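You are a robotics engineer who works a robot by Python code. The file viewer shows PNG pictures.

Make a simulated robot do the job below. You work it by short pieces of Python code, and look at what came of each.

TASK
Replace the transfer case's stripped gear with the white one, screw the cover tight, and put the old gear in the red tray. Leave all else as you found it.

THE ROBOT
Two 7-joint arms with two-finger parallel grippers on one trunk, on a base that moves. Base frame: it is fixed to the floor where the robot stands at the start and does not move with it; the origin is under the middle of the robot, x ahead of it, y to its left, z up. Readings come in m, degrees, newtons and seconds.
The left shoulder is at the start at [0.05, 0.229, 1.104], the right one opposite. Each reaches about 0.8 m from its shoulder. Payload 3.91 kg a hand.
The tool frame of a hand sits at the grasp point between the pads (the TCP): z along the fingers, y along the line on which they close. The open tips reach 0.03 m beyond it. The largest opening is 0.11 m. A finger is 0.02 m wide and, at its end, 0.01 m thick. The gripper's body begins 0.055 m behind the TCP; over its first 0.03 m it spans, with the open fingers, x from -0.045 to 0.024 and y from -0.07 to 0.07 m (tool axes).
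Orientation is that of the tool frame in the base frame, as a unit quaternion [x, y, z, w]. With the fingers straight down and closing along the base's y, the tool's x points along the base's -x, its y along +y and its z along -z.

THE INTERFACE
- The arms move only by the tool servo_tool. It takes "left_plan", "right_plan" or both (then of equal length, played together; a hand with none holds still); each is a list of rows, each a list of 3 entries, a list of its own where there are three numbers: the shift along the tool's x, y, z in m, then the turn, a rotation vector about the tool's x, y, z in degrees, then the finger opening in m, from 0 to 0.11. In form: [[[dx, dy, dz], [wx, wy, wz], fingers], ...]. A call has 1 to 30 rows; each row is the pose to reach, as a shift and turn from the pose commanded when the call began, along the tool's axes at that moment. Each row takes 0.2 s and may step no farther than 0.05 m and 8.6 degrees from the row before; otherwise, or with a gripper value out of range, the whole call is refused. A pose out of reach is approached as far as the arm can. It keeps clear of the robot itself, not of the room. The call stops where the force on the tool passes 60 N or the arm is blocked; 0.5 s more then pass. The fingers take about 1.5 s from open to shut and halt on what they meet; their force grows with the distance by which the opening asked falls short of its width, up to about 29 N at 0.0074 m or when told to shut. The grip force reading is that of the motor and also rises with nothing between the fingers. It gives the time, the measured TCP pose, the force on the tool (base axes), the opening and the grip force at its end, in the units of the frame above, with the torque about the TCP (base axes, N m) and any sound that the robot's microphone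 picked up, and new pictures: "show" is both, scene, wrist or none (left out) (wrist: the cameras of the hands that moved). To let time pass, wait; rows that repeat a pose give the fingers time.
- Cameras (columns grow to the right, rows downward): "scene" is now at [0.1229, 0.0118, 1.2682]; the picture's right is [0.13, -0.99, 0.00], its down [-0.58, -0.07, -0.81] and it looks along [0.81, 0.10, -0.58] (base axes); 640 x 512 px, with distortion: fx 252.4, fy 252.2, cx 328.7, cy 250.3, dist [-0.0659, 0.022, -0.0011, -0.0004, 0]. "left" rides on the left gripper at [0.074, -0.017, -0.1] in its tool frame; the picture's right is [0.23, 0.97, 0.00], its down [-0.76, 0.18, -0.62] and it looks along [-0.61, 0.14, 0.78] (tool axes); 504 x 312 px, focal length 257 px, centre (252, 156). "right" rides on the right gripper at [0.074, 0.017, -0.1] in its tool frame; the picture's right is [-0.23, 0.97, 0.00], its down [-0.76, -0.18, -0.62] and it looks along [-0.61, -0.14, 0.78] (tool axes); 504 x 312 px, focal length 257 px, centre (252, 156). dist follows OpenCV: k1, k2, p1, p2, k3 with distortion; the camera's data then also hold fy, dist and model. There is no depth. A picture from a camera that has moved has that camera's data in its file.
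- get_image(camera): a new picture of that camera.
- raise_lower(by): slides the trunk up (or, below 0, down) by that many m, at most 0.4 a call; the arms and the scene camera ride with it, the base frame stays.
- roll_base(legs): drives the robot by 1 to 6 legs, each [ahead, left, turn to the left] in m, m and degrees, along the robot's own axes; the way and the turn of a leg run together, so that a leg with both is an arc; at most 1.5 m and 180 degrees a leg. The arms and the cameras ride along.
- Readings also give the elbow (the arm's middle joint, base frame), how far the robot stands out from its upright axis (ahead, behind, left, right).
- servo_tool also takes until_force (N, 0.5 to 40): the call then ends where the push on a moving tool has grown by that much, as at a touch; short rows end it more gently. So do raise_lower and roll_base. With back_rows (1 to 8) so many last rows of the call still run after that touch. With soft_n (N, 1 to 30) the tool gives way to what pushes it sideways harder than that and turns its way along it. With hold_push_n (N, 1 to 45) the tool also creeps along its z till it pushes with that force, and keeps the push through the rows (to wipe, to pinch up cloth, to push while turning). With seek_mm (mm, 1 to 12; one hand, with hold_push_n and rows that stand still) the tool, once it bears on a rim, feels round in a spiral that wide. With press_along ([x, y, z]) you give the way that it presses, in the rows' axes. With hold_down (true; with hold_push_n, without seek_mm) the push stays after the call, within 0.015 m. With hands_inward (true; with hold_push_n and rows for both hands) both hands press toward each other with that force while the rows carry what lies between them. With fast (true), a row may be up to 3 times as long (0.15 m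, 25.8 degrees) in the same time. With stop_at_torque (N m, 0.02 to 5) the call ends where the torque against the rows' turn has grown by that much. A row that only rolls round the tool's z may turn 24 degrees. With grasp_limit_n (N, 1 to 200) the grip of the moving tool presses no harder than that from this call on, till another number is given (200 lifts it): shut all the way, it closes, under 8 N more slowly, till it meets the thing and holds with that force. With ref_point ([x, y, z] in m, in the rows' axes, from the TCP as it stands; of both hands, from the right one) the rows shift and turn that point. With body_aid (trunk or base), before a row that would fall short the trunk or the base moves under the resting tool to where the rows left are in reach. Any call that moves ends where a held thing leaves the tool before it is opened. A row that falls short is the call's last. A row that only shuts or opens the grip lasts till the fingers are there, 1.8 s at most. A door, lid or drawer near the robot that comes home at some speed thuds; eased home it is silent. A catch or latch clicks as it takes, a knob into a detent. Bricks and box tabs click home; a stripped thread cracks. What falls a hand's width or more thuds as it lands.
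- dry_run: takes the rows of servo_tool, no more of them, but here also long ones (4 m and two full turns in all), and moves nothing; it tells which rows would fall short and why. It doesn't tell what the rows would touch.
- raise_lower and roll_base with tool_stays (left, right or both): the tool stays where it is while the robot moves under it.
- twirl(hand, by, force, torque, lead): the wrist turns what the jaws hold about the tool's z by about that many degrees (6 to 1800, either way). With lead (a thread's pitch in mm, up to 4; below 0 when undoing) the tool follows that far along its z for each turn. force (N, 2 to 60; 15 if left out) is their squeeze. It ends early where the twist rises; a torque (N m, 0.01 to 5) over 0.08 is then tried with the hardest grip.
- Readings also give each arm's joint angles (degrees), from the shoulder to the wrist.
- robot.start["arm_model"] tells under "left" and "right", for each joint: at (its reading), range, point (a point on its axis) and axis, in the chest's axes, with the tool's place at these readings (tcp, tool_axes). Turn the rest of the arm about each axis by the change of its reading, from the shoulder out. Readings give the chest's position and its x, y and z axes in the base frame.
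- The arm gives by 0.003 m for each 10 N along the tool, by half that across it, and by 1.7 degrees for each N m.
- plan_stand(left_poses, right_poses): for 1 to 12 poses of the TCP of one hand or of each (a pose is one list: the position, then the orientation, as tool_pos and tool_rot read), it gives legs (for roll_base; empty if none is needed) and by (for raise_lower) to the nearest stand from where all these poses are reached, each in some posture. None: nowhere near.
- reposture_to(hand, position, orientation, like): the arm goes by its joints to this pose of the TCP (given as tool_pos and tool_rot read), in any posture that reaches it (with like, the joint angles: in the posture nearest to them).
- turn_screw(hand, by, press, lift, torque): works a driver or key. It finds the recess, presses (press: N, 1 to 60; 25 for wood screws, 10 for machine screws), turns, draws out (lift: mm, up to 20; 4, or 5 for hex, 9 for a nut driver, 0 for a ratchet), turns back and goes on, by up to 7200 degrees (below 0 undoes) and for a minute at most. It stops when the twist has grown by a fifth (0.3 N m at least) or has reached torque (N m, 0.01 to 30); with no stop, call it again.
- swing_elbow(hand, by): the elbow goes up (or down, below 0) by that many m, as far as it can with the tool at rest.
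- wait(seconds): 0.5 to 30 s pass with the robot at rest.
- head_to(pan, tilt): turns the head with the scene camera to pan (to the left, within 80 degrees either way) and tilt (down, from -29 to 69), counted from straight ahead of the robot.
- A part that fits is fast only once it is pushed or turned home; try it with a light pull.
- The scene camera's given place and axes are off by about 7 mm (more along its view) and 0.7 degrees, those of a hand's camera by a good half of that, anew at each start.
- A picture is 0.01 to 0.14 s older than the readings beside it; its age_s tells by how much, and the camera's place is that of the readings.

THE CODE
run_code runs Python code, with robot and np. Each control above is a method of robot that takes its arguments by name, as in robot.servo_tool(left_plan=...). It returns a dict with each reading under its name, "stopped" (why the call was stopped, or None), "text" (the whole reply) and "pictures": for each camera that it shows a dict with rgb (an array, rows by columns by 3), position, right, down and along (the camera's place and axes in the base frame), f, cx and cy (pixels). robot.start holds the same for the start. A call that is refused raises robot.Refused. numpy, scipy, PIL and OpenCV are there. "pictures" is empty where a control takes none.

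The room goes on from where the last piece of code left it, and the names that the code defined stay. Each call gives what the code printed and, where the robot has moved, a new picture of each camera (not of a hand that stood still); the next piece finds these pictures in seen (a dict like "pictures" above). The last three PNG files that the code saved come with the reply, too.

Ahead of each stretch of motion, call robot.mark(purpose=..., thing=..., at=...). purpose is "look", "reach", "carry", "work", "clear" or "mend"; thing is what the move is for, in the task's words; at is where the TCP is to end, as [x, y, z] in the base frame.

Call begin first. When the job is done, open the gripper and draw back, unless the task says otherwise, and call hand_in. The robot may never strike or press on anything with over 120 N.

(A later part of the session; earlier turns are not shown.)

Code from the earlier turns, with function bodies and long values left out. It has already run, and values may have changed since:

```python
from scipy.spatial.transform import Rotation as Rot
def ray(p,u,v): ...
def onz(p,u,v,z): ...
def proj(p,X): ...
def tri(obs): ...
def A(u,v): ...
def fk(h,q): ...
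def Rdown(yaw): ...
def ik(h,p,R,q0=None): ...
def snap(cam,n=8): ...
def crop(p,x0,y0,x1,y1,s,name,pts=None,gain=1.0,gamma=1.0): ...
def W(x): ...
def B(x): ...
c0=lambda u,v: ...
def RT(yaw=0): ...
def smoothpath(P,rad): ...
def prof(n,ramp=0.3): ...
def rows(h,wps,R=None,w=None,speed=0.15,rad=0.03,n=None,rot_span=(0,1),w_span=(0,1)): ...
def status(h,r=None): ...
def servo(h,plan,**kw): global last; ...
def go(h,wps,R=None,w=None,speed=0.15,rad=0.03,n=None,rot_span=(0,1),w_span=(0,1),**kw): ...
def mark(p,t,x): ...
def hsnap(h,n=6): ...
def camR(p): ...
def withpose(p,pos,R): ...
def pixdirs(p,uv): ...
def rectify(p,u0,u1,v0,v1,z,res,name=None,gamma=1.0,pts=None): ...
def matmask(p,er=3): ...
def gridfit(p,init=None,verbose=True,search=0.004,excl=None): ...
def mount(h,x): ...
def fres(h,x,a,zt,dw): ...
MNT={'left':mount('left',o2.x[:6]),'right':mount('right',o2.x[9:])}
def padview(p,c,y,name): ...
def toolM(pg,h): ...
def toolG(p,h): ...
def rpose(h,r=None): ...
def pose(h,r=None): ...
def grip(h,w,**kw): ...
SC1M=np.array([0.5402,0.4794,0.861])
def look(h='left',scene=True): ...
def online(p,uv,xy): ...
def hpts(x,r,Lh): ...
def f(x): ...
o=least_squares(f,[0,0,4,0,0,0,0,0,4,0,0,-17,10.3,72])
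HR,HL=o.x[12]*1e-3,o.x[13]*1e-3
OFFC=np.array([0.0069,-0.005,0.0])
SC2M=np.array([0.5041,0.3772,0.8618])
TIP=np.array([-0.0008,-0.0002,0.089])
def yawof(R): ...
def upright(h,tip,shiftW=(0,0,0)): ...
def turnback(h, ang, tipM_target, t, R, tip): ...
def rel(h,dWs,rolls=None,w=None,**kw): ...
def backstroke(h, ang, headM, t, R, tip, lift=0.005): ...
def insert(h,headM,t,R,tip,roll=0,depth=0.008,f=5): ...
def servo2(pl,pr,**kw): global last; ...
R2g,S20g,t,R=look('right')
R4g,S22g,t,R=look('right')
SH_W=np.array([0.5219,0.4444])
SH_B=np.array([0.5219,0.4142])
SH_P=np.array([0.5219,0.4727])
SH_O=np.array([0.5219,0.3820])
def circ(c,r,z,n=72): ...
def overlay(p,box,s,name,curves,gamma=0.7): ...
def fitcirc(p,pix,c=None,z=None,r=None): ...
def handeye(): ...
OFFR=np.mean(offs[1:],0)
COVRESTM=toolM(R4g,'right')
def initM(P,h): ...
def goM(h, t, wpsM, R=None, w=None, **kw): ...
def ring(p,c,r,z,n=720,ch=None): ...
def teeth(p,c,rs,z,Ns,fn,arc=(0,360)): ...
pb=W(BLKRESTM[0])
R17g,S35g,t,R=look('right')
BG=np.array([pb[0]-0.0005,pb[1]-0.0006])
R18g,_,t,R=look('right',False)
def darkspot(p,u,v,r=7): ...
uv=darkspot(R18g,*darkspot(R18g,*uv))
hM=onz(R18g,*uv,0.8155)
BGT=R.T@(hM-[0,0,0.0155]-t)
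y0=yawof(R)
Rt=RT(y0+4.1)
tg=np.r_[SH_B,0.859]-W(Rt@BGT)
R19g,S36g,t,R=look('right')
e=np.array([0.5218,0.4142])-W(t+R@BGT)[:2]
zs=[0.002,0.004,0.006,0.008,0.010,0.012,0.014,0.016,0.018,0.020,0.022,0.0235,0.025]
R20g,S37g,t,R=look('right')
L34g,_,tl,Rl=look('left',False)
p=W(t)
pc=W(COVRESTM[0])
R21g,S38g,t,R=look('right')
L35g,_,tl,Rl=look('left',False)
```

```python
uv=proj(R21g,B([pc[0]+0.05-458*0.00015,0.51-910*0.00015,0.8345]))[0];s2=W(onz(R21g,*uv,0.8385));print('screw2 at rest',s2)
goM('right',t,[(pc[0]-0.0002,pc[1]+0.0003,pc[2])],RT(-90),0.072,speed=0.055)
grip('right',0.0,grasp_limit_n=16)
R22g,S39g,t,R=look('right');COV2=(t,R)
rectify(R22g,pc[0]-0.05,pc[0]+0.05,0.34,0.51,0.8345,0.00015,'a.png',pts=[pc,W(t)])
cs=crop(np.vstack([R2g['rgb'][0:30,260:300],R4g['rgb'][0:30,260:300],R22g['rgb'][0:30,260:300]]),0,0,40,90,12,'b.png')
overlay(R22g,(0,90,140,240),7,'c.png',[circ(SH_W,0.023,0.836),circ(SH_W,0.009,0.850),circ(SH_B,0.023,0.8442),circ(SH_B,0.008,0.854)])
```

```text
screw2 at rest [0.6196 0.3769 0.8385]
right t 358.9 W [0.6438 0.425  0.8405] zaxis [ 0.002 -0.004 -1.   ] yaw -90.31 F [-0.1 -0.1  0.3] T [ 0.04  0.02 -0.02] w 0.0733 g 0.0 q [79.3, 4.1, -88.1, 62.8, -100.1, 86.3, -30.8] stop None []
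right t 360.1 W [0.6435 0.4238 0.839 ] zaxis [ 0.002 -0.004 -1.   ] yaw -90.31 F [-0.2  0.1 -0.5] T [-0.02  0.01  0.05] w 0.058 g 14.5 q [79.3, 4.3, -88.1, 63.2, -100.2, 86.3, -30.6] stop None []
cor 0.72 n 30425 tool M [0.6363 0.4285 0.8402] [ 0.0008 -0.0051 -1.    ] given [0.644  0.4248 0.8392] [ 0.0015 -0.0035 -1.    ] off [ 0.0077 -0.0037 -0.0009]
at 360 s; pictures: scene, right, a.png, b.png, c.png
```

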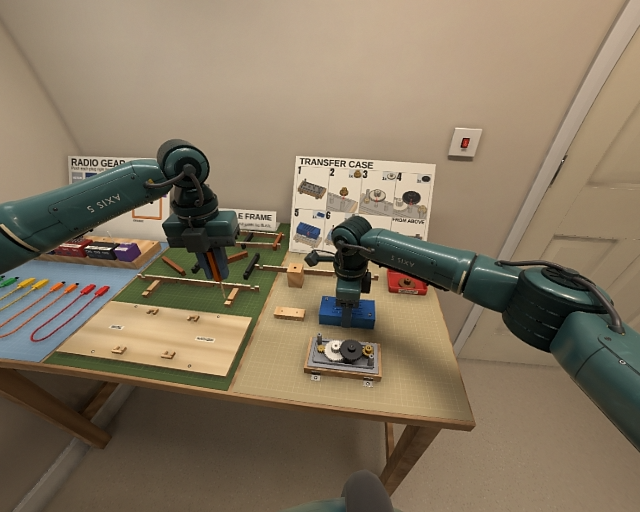

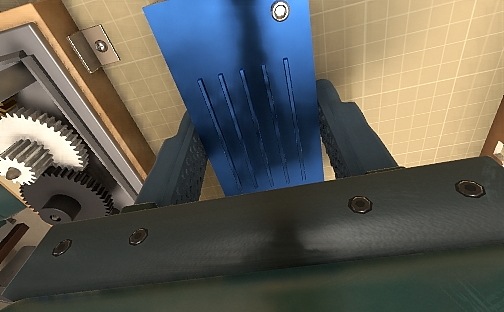

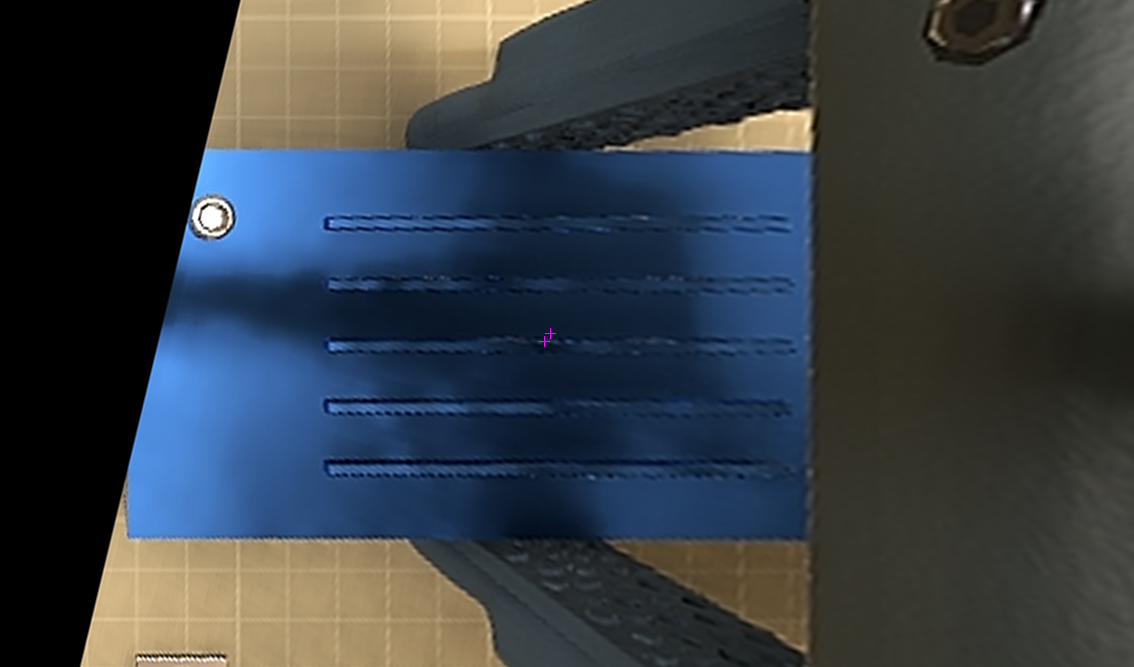

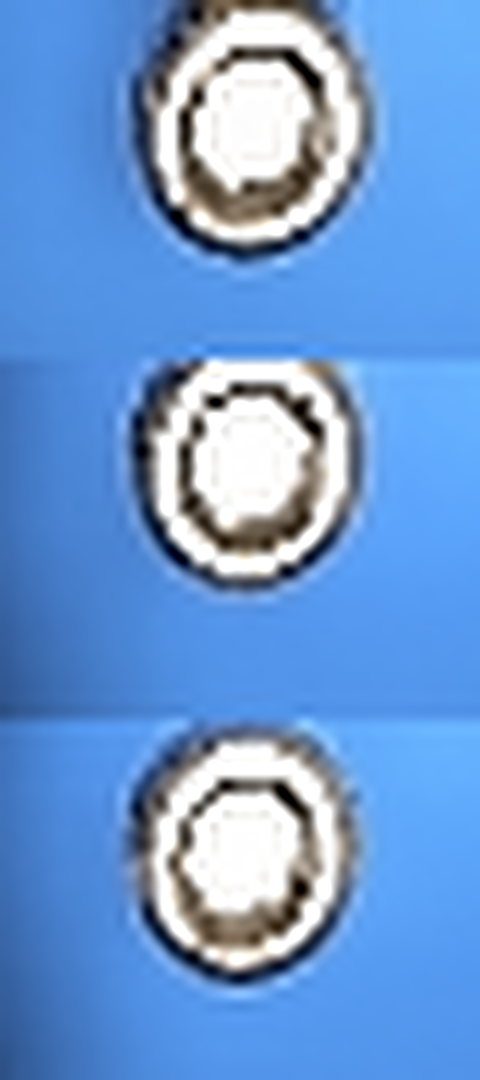

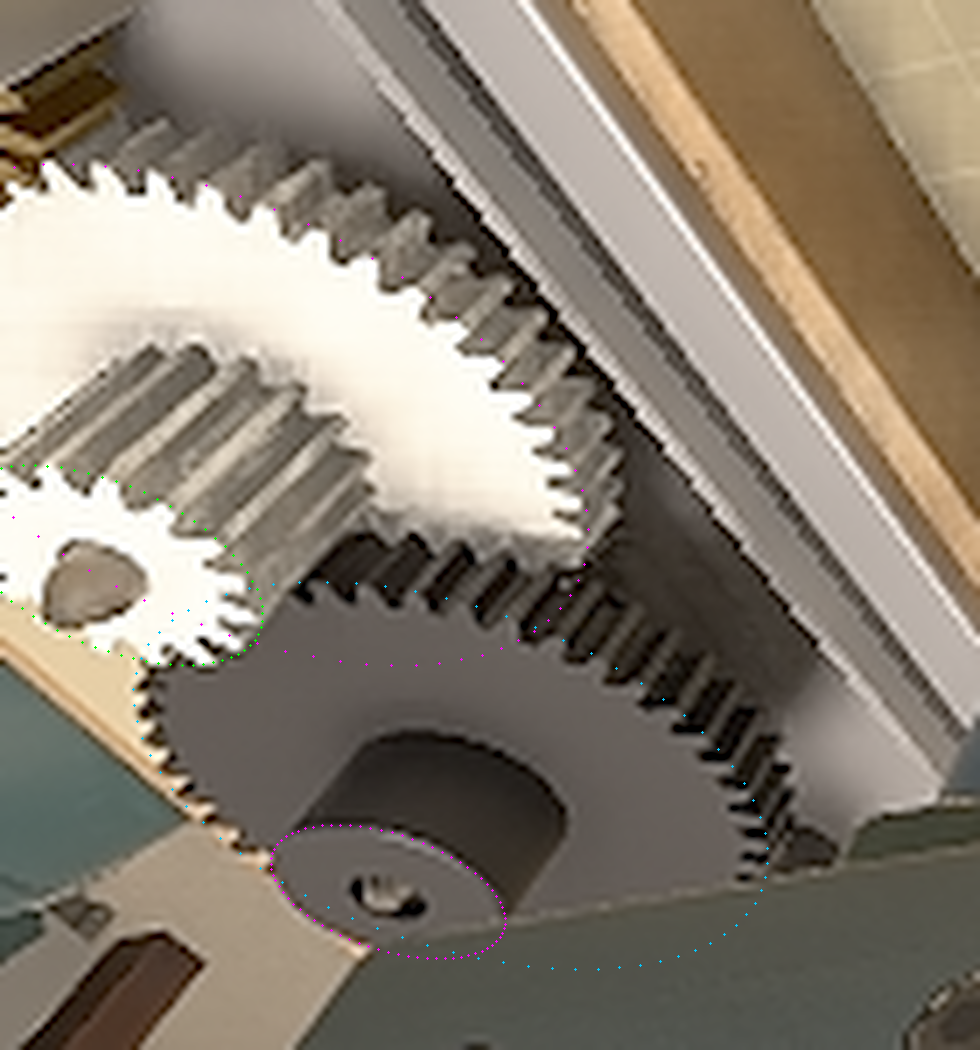

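```python
print(pc)
cM=B([pc[0]+0.05-345.3*0.00015,0.4279,0.835]);CT=R.T@(cM-t);print(CT)
RCT=Rot.from_euler('z',0.2,degrees=True).as_matrix()@R   # tool orientation (mat frame) that holds the cover level and square
CSEAT=np.array([0.5215,0.4283,0.8588])
def Rcmd(h,R,Rm): return Rm@R.T@pose(h)[1]
tg=CSEAT+[0,0,0.016]-W(RCT@CT);p=W(t)
mark('carry','cover',tg+OFFR-[0,0,0.016])
goM('right',t,[(p[0],p[1],0.92),(tg[0],tg[1],0.92),tg],Rcmd('right',R,RCT),0.0,speed=0.08,rad=0.018)
R23g,S40g,t,R=look('right');print('cover',W(t+R@CT),'rot err',W(Rot.from_matrix(RCT@R.T).as_rotvec(degrees=True)))
rectify(R23g,0.47,0.575,0.34,0.51,W(t+R@CT)[2]-0.0005,0.00015,'a.png',pts=[CSEAT,SC1M,SC2M])
L36g,_,tl,Rl=look('left',False);c1=crop(L36g,335,105,504,245,7,'b.png',gamma=0.6)
```

```text
[0.6374 0.4276 0.8401]
[-0.0005 -0.0007  0.0052]
right t 363.3 W [0.5302 0.4232 0.8802] zaxis [ 0.0004 -0.0028 -1.    ] yaw -89.73 F [ 0.5 -0.8 -1.8] T [ 0.01 -0.02 -0.02] w 0.058 g 14.3 q [81.3, 13.3, -87.2, 95.9, -98.5, 91.8, -7.8] stop None []
cor 0.75 n 24034 tool M [0.5231 0.428  0.8801] [ 0.0029 -0.0045 -1.    ] given [0.5305 0.4245 0.8801] [ 0.0016 -0.0039 -1.    ] off [ 0.0074 -0.0035 -0.    ]
cover [0.5224 0.4274 0.875 ] rot err [-0.0353  0.1136 -0.2763]
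cor 0.60 n 24934 tool M [0.5785 0.6837 0.98  ] [-0.001   0.0051 -1.    ] given [0.5856 0.6798 0.9799] [-0.0034  0.0025 -1.    ] off [ 0.007  -0.004  -0.0001]
at 363 s; pictures: scene, right, a.png, b.png
```

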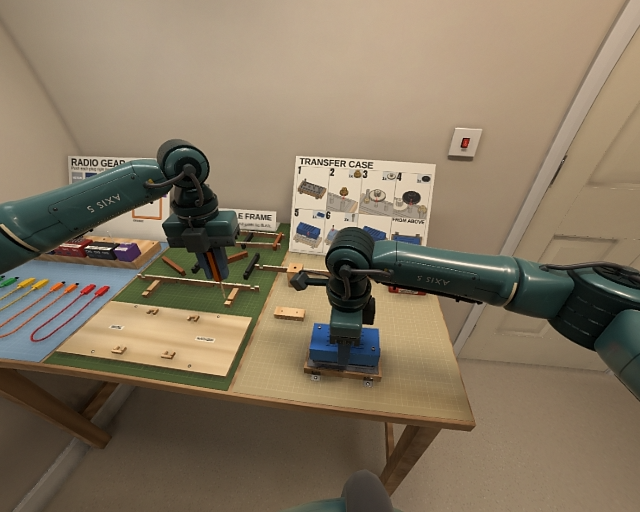

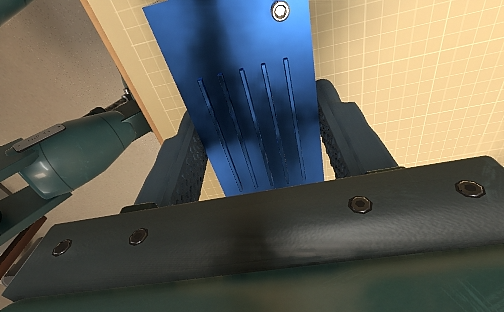

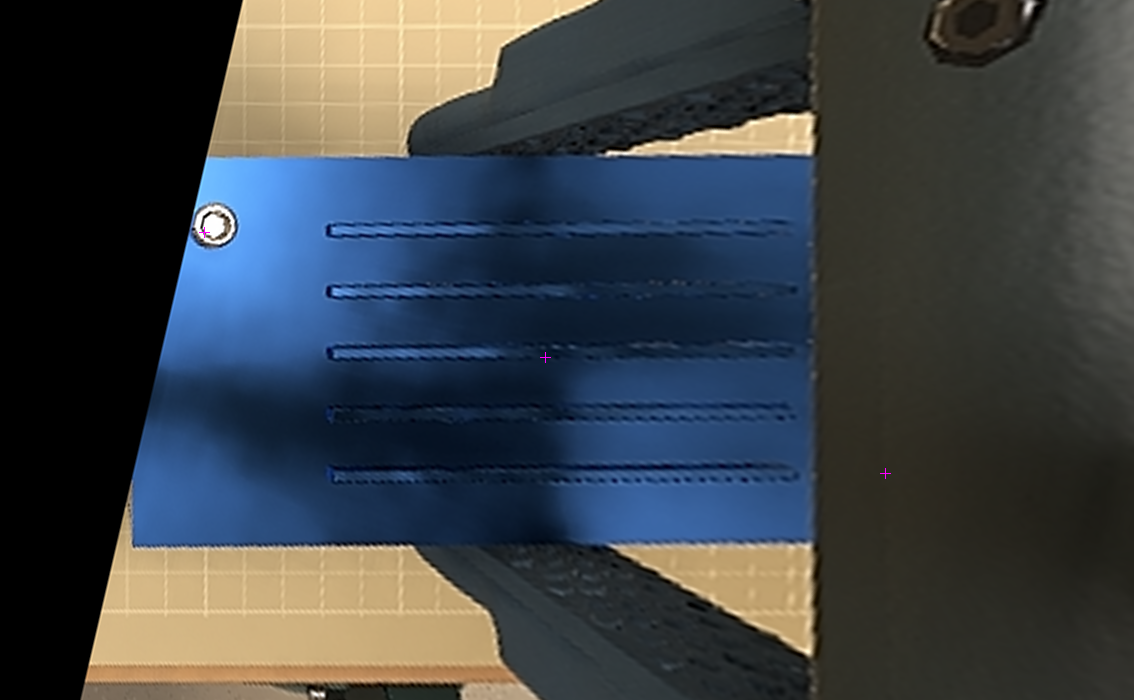

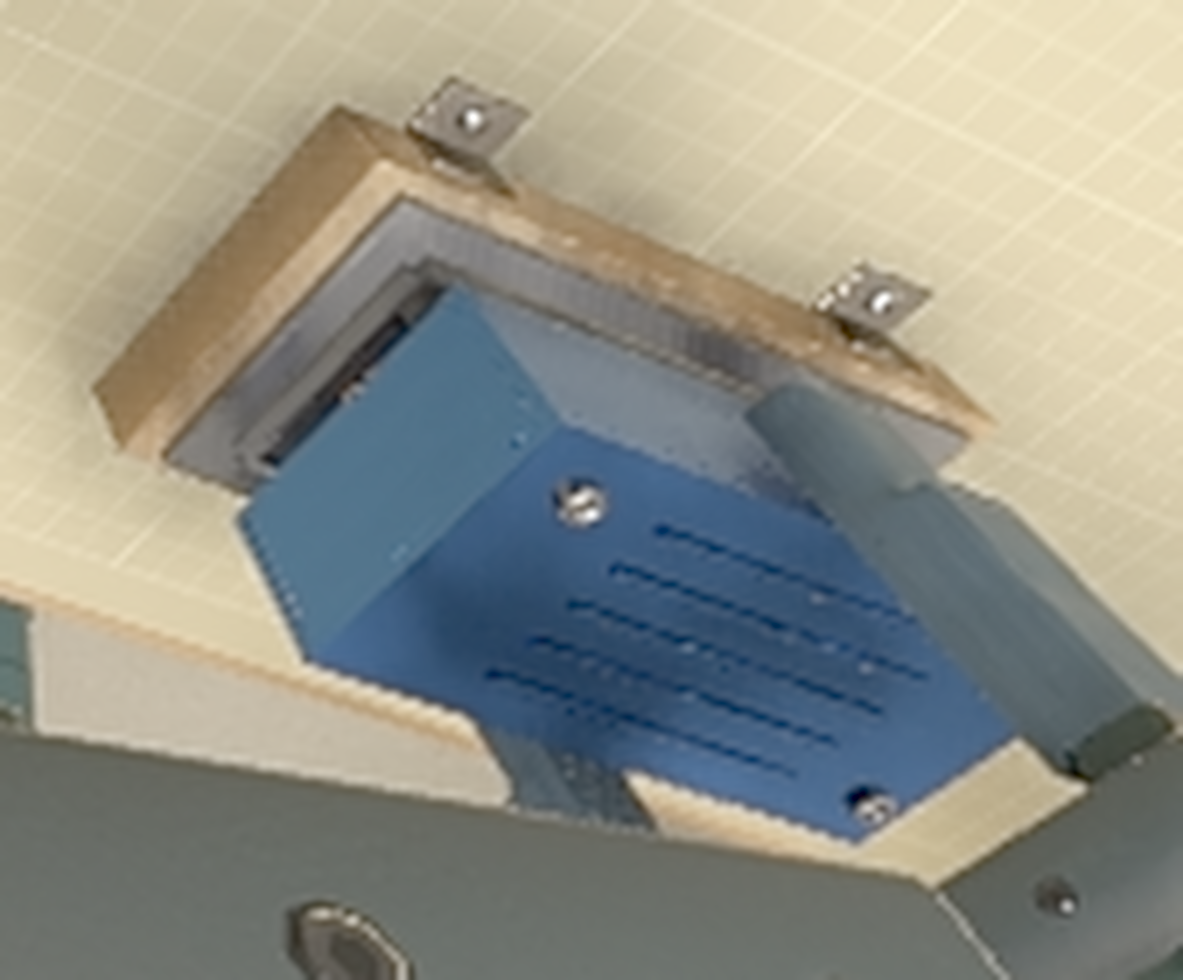

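```python
e=(CSEAT-W(t+R@CT))[:2]
rel('right',[(e[0],e[1],-z) for z in (0.002,0.004,0.006)],[0.2]*3)
R24g,_,t,R=look('right',False);er=W(Rot.from_matrix(RCT@R.T).as_rotvec(degrees=True));print('cover',W(t+R@CT),'rot err',er)
e=(CSEAT-W(t+R@CT))[:2]*0.8
zs=[0.0015,0.003,0.0045,0.006,0.0075,0.009,0.0105,0.012,0.0135,0.015]
rel('right',[(e[0],e[1],-z) for z in zs],[-er[2]*0.7]*len(zs),until_force=8)
R25g,S41g,t,R=look('right');print('cover',W(t+R@CT),'rot err',W(Rot.from_matrix(RCT@R.T).as_rotvec(degrees=True)))
rectify(R25g,0.47,0.575,0.34,0.51,0.858,0.00015,'a.png',pts=[CSEAT,SC1M,SC2M])
L37g,_,tl,Rl=look('left',False);c1=crop(L37g,330,90,480,230,7,'b.png',gamma=0.8);crop(S41g,300,310,390,380,12,'c.png')
```

```text
right t 364.3 W [0.5291 0.425  0.8731] zaxis [ 0.0032 -0.0024 -1.    ] yaw -90.40 F [ 0.4  0.2 -1.6] T [0.01 0.03 0.  ] w 0.058 g 14.2 q [80.7, 13.1, -87.7, 95.8, -99.1, 91.3, -7.2] stop None []
cor 0.76 n 24655 tool M [0.5219 0.4291 0.8739] [ 0.0022 -0.0052 -1.    ] given [0.5297 0.4255 0.8731] [ 0.0017 -0.0031 -1.    ] off [ 0.0079 -0.0036 -0.0008]
cover [0.5212 0.4286 0.8687] rot err [0.0086 0.0787 0.2549]
right t 367.0 W [0.5295 0.425  0.8642] zaxis [ 0.0008 -0.0056 -1.    ] yaw -89.89 F [ 0.1 -1.9 -0.4] T [ 0.05 -0.04 -0.04] w 0.058 g 14.0 q [79.8, 13.1, -88.5, 95.4, -100.0, 90.3, -7.9] stop stopped in row 10 (right hand): the force on the tool changed by as much as was asked; the commanded pose now lies on the row's line, as far along as the tool got []
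cor 0.76 n 27179 tool M [0.5222 0.429  0.8643] [ 0.0008 -0.0033 -1.    ] given [0.5299 0.4252 0.8633] [ 0.0016 -0.0045 -1.    ] off [ 0.0077 -0.0038 -0.001 ]
cover [0.5215 0.4284 0.8591] rot err [-0.1025 -0.0051 -0.2551]
cor 0.60 n 24785 tool M [0.5785 0.6837 0.9801] [-0.0013  0.0053 -1.    ] given [0.5855 0.6799 0.9799] [-0.0035  0.0025 -1.    ] off [ 0.007  -0.0039 -0.0001]
at 367 s; pictures: scene, right, a.png, b.png, c.png
```

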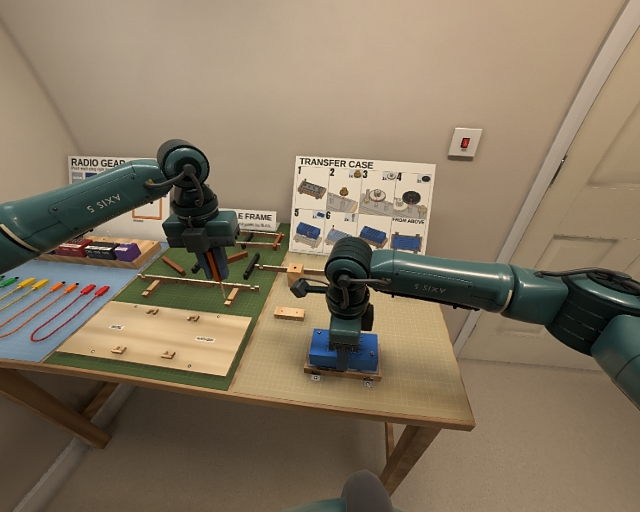

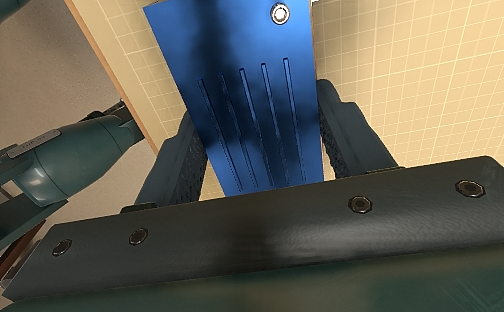

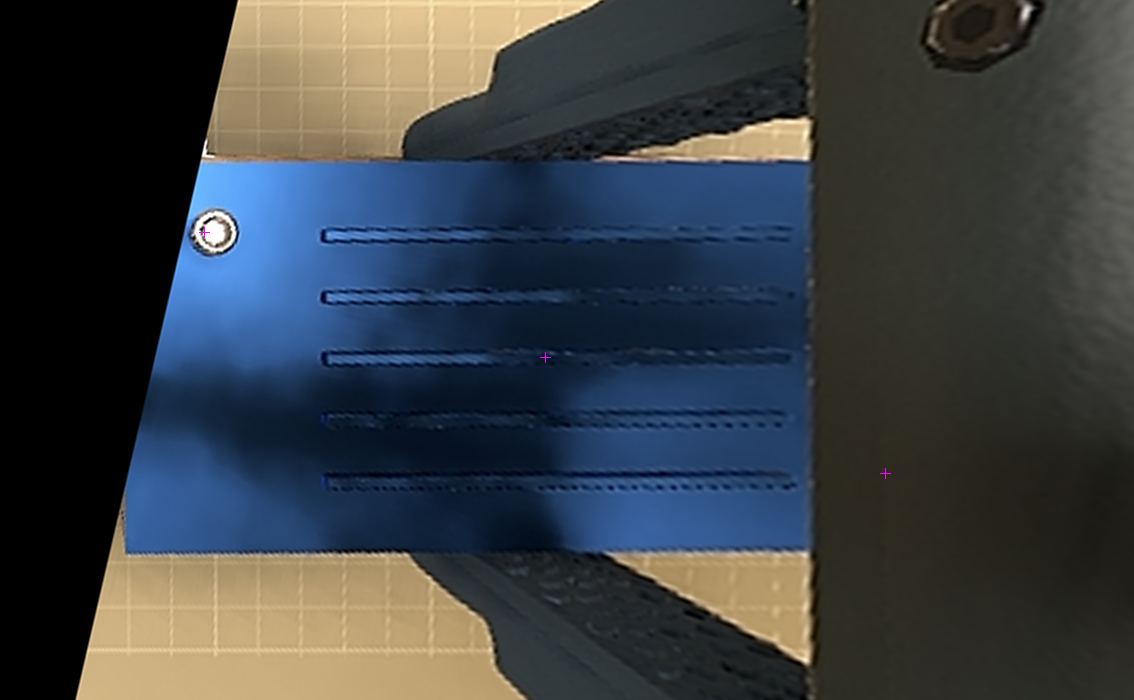

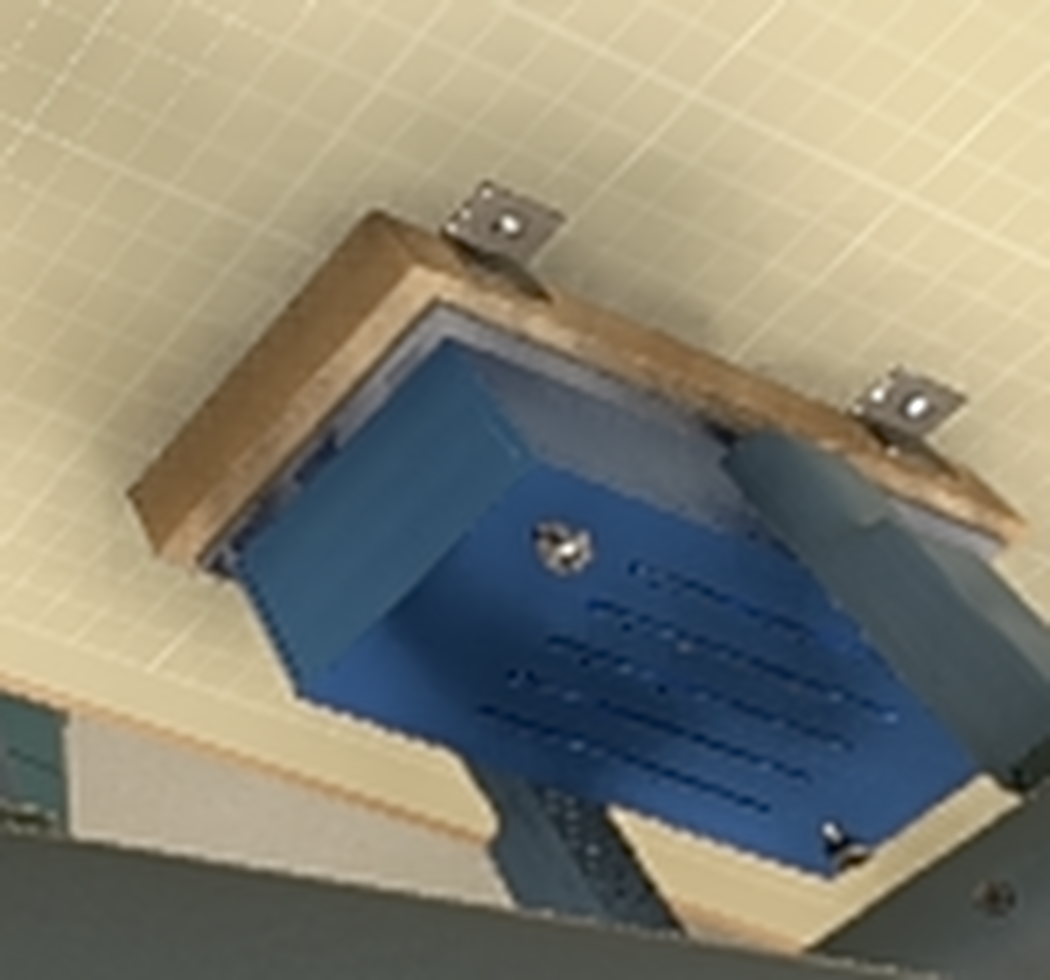

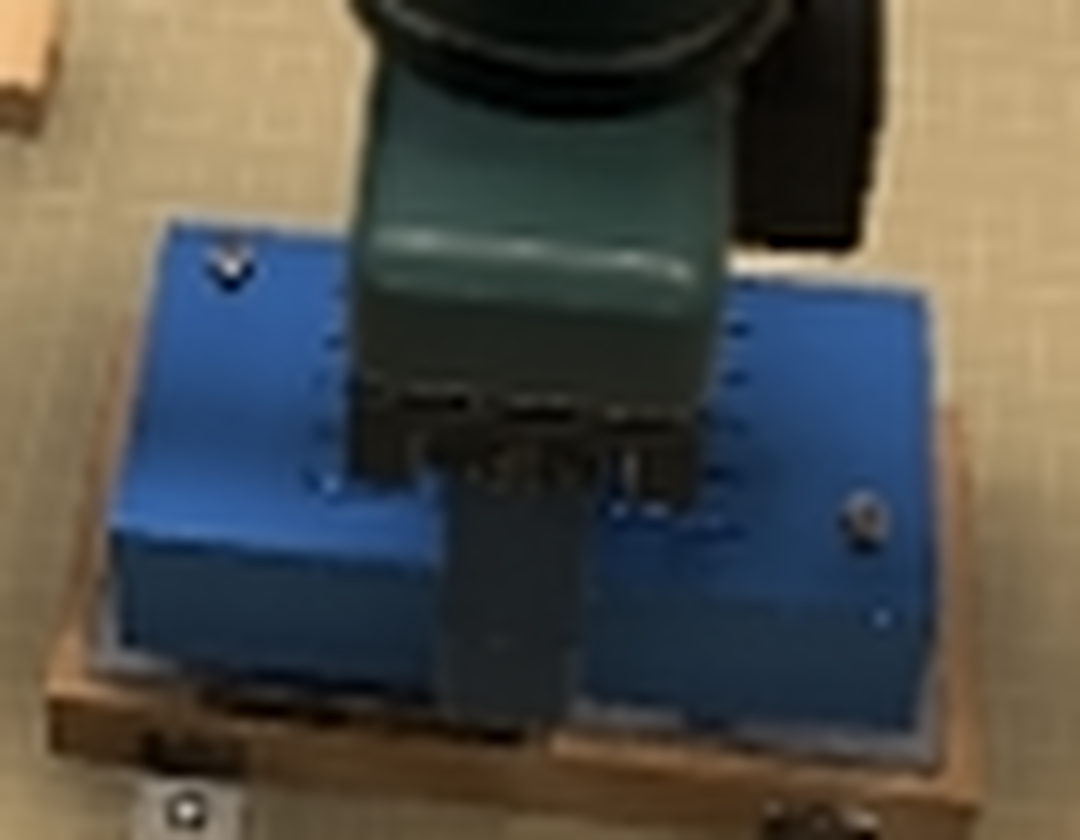

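```python
uv=proj(R25g,B([0.575-232.5*0.00015,0.51-215*0.00015,0.858]))[0];H1=W(onz(R25g,*uv,0.8648));print(H1)
rectify(R25g,H1[0]-0.006,H1[0]+0.006,H1[1]-0.006,H1[1]+0.006,0.8648,0.00002,'b.png');rectify(R2g,H1[0]-0.006,H1[0]+0.006,H1[1]-0.006,H1[1]+0.006,0.8648,0.00002,'c.png')
RPARK=np.array([0.42,0.10,0.96])
mark('clear','cover',RPARK)
grip('right',0.076)
p=W(pose('right')[0])
pr=rows('right',[p+[0,0,0.065],RPARK],RT(-90),0.09,rad=0.025,n=16);pr+=[pr[-1]]*4
Rt=RT(-112.5);tg=H1+OFFC+[0,0.001,0.006]-W(Rt@TIP)
pl=rows('left',[tg+[0,0,0.015],tg],Rt,0.0,rad=0.012,rot_span=(0,0.9),n=15);pl=[[[0,0,0],[0,0,0],0.0]]*5+pl
print(robot.dry_run(left_plan=pl,right_plan=pr)['text'])
mark('reach','rear-left cover screw',tg)
servo2(pl,pr)
L38g,S42g,t,R=look();print('tip',W(t+R@TIP))
cm=crop(L38g,235,45,280,100,16,'a.png',pts=proj(L38g,[B(H1),t+R@TIP]))
```

```text
[0.5398 0.479  0.8648]
right t 367.6 W [0.5295 0.425  0.8642] zaxis [-0.0008 -0.0044 -1.    ] yaw -89.89 F [ 0.6 -0.   0.1] T [-0.01  0.01  0.  ] w 0.0762 g 0.0 q [79.8, 13.1, -88.5, 95.4, -100.0, 90.3, -7.9] stop None []
every row is in reach
left t 371.8 W [0.5474 0.475  0.9598] zaxis [ 0.0013 -0.0015 -1.    ] yaw -112.33 F [ 0.4  0.2 -0.4] T [-0.    0.04  0.01] w 0.0177 g 29.2 q [89.5, 26.2, -82.3, 101.7, -88.9, 97.4, 143.0] stop None []
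right t 371.8 W [0.418  0.0991 0.959 ] zaxis [ 0.0012  0.0016 -1.    ] yaw -90.05 F [ 0.4 -0.4 -0.5] T [0.02 0.01 0.  ] w 0.0894 g 0.1 q [83.9, 83.7, -74.5, 135.7, -83.6, 96.9, -37.5] stop None []
cor 0.72 n 38416 tool M [0.5402 0.4792 0.9598] [-0.0025  0.0029 -1.    ] given [0.5465 0.4756 0.9599] [-0.0002 -0.0012 -1.    ] off [ 0.0063 -0.0036  0.0001]
tip [0.5395 0.4788 0.8708]
at 372 s; pictures: scene, right, left, b.png, c.png, a.png
```

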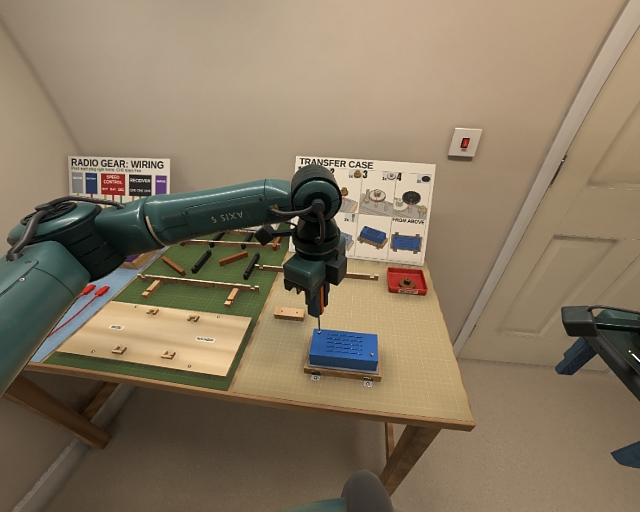

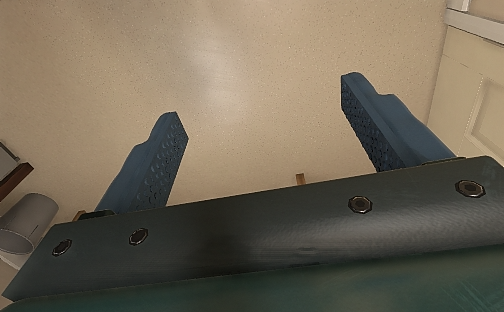

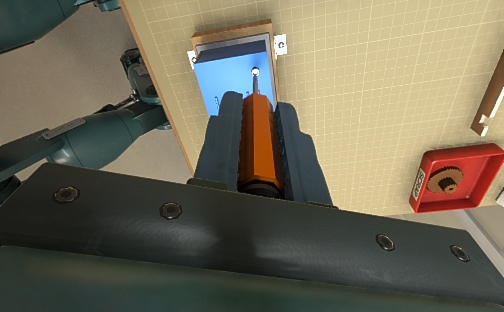

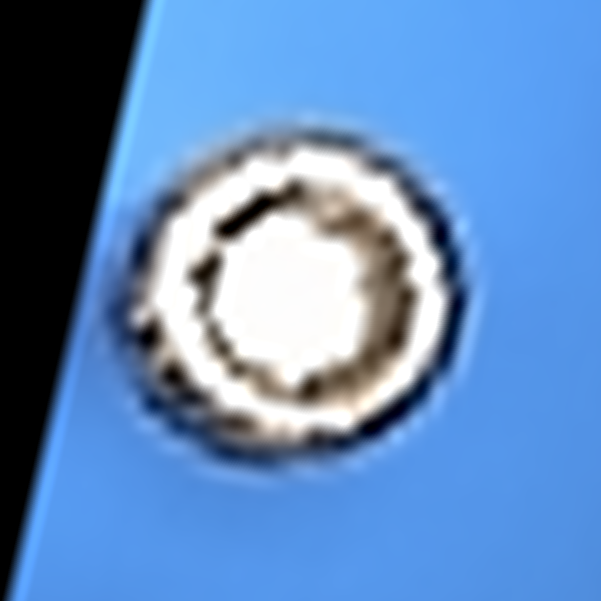

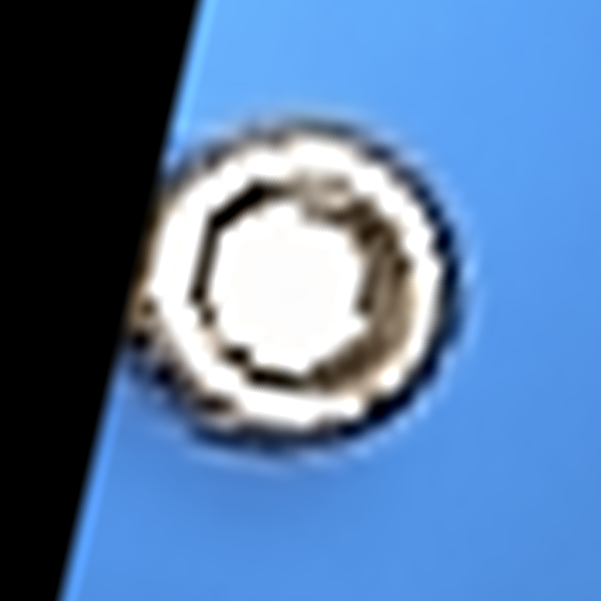

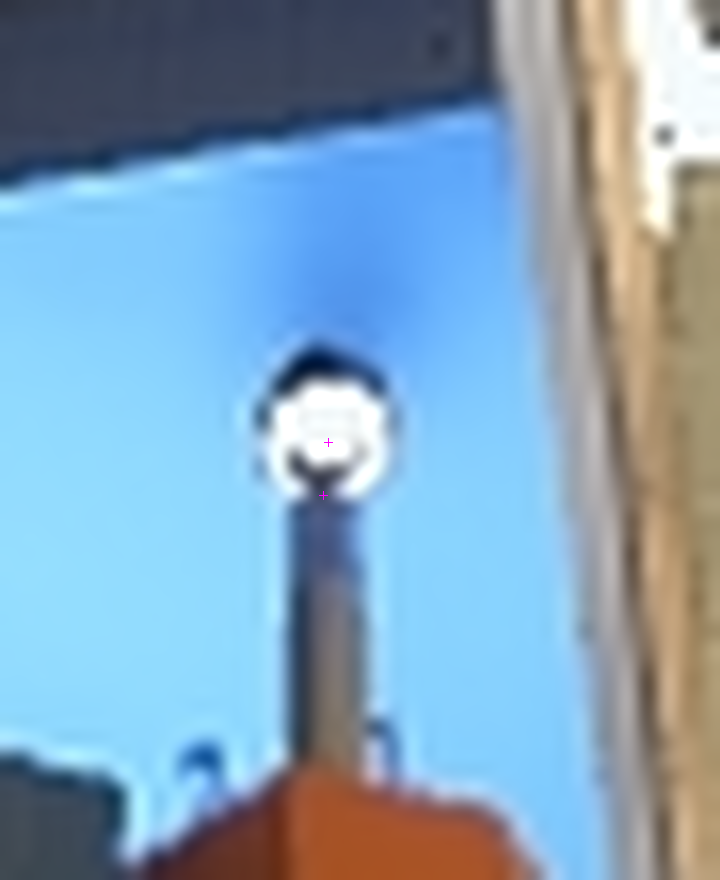

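```python
mark('work','rear-left cover screw',H1+OFFC+[0,0,0.085])
insert('left',H1,t,R,TIP,depth=0.011)
P,S,t,R=look(scene=False);print('tip',W(t+R@TIP))
def stroke(step=8.4,total=243.6,push=6,tq=0.08):
    n=int(round(total/step));pl=[[[0,0,0],[0,0,float(step*(i+1))],0.0] for i in range(n)]
    return servo('left',pl,ref_point=TIP.tolist(),hold_push_n=push,stop_at_torque=tq)
r=stroke();print(r['text'].split('head pan')[1])
L39g,S43g,t,R=look();print('tip',W(t+R@TIP))
cm=crop(L39g,235,45,280,100,16,'a.png',pts=proj(L39g,[B(H1),t+R@TIP]));crop(L39g,230,45,290,200,7,'c.png',gamma=0.6,pts=proj(MNT['left'],hpts(o.x[:6],HR,HL)[0]))
```

```text
aim error [ 0.0003  0.0003 -0.006 ]
left t 373.6 W [0.5474 0.4766 0.953 ] zaxis [ 0.0013 -0.0015 -1.    ] yaw -112.49 F [ 0.3 -0.5 -0.3] T [-0.01  0.03  0.01] w 0.0177 g 28.9 q [88.7, 26.4, -82.7, 101.8, -89.7, 96.7, 142.8] stop stopped in row 5 (left hand): the force on the tool changed by as much as was asked; the commanded pose now lies on the row's line, as far along as the tool got []
cor 0.74 n 39920 tool M [0.5407 0.4798 0.9522] [-0.002   0.0027 -1.    ] given [0.5472 0.4765 0.9526] [ 0.0001 -0.0018 -1.    ] off [ 0.0065 -0.0033  0.0005]
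tip [0.54   0.4793 0.8632]
left t 379.8 W [0.5462 0.4745 0.9509] zaxis [-0.0012 -0.0043 -1.    ] yaw 4.00 F [-1.8 -1.   6.9] T [-0.12  0.15  0.01] w 0.0177 g 28.8 q [87.8, 26.3, -81.9, 102.1, -90.2, 97.2, -100.4] stop None []
, tilt: [7.2, 35.6]
cor 0.80 n 39710 tool M [0.5394 0.4801 0.9515] [-0.0054 -0.0063 -1.    ] given [0.5461 0.4749 0.9514] [-0.0009 -0.0042 -1.    ] off [ 0.0067 -0.0052 -0.0001]
tip [0.5397 0.4794 0.8625]
at 380 s; pictures: scene, left, a.png, c.png
```

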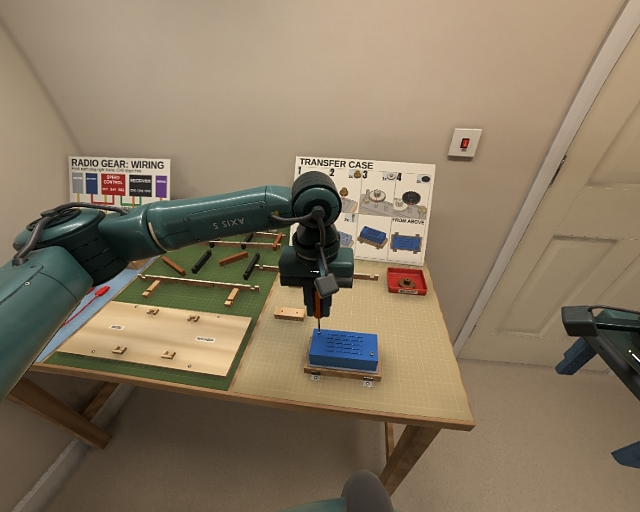

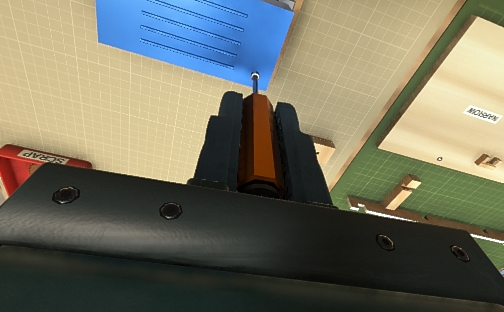

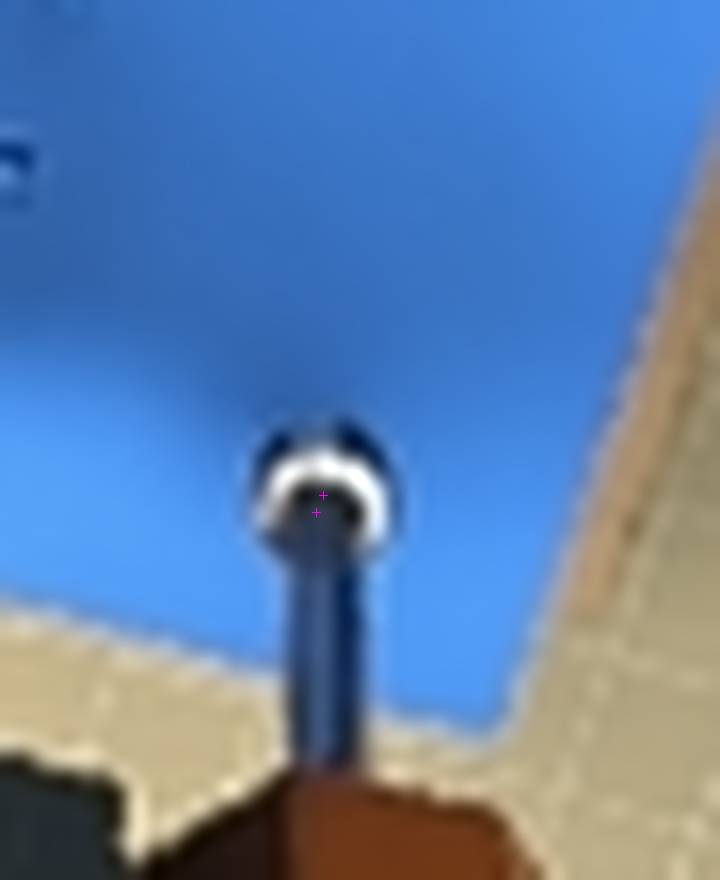

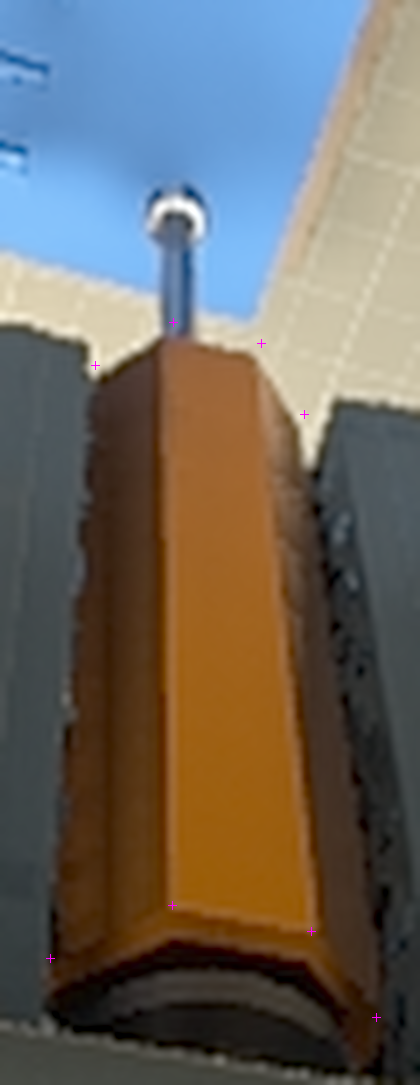

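```python
AXT=np.array([-0.0012,0.0002,0.089])
def stroke(step=8.4,total=243.6,push=6,tq=0.08):
    n=int(round(total/step));pl=[[[0,0,0],[0,0,float(step*(i+1))],0.0] for i in range(n)]
    return servo('left',pl,ref_point=AXT.tolist(),hold_push_n=push,stop_at_torque=tq)
H1=np.array([0.5399,0.4792,0.864])
def cycle(H,t,R,**kw):
    z0=W(t)[2]
    r=backstroke('left',-243.6,H,t,R,TIP,lift=0.0065)
    P,S,t,R=look(scene=False)
    if r['stopped'] or np.linalg.norm((H-W(t+R@TIP))[:2])>0.002: return P,t,R,'check'
    insert('left',H,t,R,TIP,depth=W(t)[2]-z0+0.0035)
    P,S,t,R=look(scene=False);print('in by',W(t)[2]-z0)
    r=stroke(**kw)
    P,S,t,R=look(scene=False);print('tip',W(t+R@TIP),'\n')
    return P,t,R,r['stopped']
for k in range(3):
    P,t,R,s=cycle(H1,t,R)
    if s: break
cm=crop(P,235,45,280,100,16,'a.png',pts=proj(P,[B(H1),t+R@TIP]));crop(P,230,45,290,200,7,'c.png',gamma=0.6,pts=proj(MNT['left'],hpts(o.x[:6],HR,HL)[0]))
```

```text
left t 383.1 W [0.5485 0.4751 0.9554] zaxis [ 0.0003  0.0056 -1.    ] yaw -112.49 F [-0.8 -0.2 -0.7] T [-0.01 -0.01  0.01] w 0.0177 g 29.0 q [88.5, 26.0, -81.8, 101.6, -89.8, 97.9, 143.0] stop None []
cor 0.73 n 39634 tool M [0.5411 0.479  0.9554] [-0.0025  0.0088 -1.    ] given [0.5481 0.4758 0.9552] [-0.0004  0.004  -1.    ] off [ 0.007  -0.0032 -0.0003]
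aim error [-0.0005  0.0001 -0.0024]
left t 384.7 W [0.5477 0.4765 0.9507] zaxis [ 0.0001  0.0028 -1.    ] yaw -112.59 F [-0.1  1.3  0.9] T [ 0.03 -0.01  0.  ] w 0.0177 g 29.3 q [88.1, 26.1, -82.0, 101.7, -90.2, 97.6, 142.9] stop stopped in row 5 (left hand): the force on the tool changed by as much as was asked; the commanded pose now lies on the row's line, as far along as the tool got []
cor 0.74 n 40045 tool M [0.5405 0.4792 0.9517] [-0.0014  0.0069 -1.    ] given [0.5469 0.4763 0.9515] [ 0.0003  0.0029 -1.    ] off [ 0.0064 -0.003  -0.0002]
in by 0.00023024069093691146
left t 391.0 W [0.5452 0.4745 0.9513] zaxis [ 0.0036  0.0027 -1.    ] yaw 3.89 F [-1.1  1.8  6.5] T [0.06 0.09 0.  ] w 0.0177 g 28.7 q [87.7, 26.0, -81.6, 102.3, -90.7, 97.7, -100.2] stop None []
cor 0.80 n 39648 tool M [0.5387 0.4795 0.9511] [ 0.0016 -0.0006 -1.    ] given [0.5452 0.4745 0.951 ] [ 0.0039  0.0018 -1.    ] off [ 0.0064 -0.005  -0.0001]
tip [0.5397 0.4793 0.8621] 

left t 394.2 W [0.5484 0.4744 0.955 ] zaxis [-0.0069  0.0046 -1.    ] yaw -112.33 F [-0.  -0.5 -0.1] T [-0.03 -0.01  0.03] w 0.0177 g 29.5 q [88.3, 25.7, -81.4, 101.0, -89.7, 98.4, 142.8] stop None []
cor 0.72 n 39463 tool M [0.5413 0.4784 0.9553] [-0.0098  0.008  -0.9999] given [0.548 0.475 0.956] [-0.0078  0.0042 -1.    ] off [ 0.0068 -0.0034  0.0007]
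aim error [-0.      0.0007 -0.0023]
left t 395.8 W [0.5491 0.4743 0.9513] zaxis [-0.0013  0.0015 -1.    ] yaw -112.74 F [-0.6  1.2  1.2] T [ 0.02 -0.03  0.02] w 0.0177 g 28.8 q [87.8, 26.1, -81.6, 101.7, -90.4, 97.8, 142.7] stop stopped in row 5 (left hand): the force on the tool changed by as much as was asked; the commanded pose now lies on the row's line, as far along as the tool got []
cor 0.74 n 40240 tool M [0.5406 0.4795 0.9512] [-0.0024  0.0048 -1.    ] given [0.548  0.4756 0.951 ] [-0.0015  0.0005 -1.    ] off [ 0.0074 -0.0039 -0.0002]
in by 0.00011448766701416258
left t 402.0 W [0.5469 0.475  0.9505] zaxis [-0.0091 -0.0058 -0.9999] yaw 3.89 F [-1.3  0.9  7.1] T [0.05 0.17 0.  ] w 0.0177 g 29.5 q [87.4, 26.1, -81.2, 101.6, -90.2, 97.8, -100.9] stop None []
cor 0.80 n 39838 tool M [0.5399 0.4801 0.9506] [-0.0114 -0.0077 -0.9999] given [0.5464 0.4751 0.9506] [-0.0091 -0.0052 -0.9999] off [ 0.0065 -0.005  -0.    ]
tip [0.5397 0.4793 0.8616] 

left t 405.2 W [0.5479 0.4729 0.9552] zaxis [ 0.0074  0.0067 -1.    ] yaw -112.49 F [-0.7 -0.1 -1. ] T [-0.01  0.02 -0.02] w 0.0177 g 28.5 q [87.1, 25.6, -80.3, 101.7, -91.3, 99.1, 143.3] stop None []
cor 0.73 n 39420 tool M [0.5403 0.4776 0.9544] [ 0.0056  0.0102 -0.9999] given [0.5472 0.4733 0.9544] [ 0.0065  0.0059 -1.    ] off [ 0.0069 -0.0042 -0.    ]
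aim error [-0.0004  0.0014 -0.0014]
left t 406.8 W [0.5479 0.4754 0.9508] zaxis [ 0.0059  0.0054 -1.    ] yaw -112.59 F [ 0.6  0.2 -0.1] T [ 0.03 -0.02  0.01] w 0.0177 g 29.0 q [86.7, 25.9, -80.5, 102.0, -91.7, 98.8, 143.1] stop stopped in row 5 (left hand): the force on the tool changed by as much as was asked; the commanded pose now lies on the row's line, as far along as the tool got []
cor 0.74 n 40272 tool M [0.54   0.479  0.9507] [ 0.0041  0.0103 -0.9999] given [0.5471 0.4761 0.9514] [ 0.0052  0.0063 -1.    ] off [ 0.0071 -0.0029  0.0006]
in by 0.00014190335688568645
left t 413.0 W [0.5447 0.473  0.951 ] zaxis [ 0.0087  0.0077 -0.9999] yaw 4.13 F [0.5 0.1 5.9] T [ 0.04 -0.01  0.04] w 0.0177 g 28.7 q [87.5, 25.8, -81.6, 102.5, -91.3, 97.9, -99.5] stop None []
cor 0.80 n 39211 tool M [0.5382 0.479  0.9501] [ 0.0076  0.0054 -1.    ] given [0.5451 0.4743 0.9507] [ 0.0095  0.0084 -0.9999] off [ 0.0069 -0.0048  0.0006]
tip [0.5397 0.4794 0.8611]
at 413 s; pictures: scene, a.png, c.png
```

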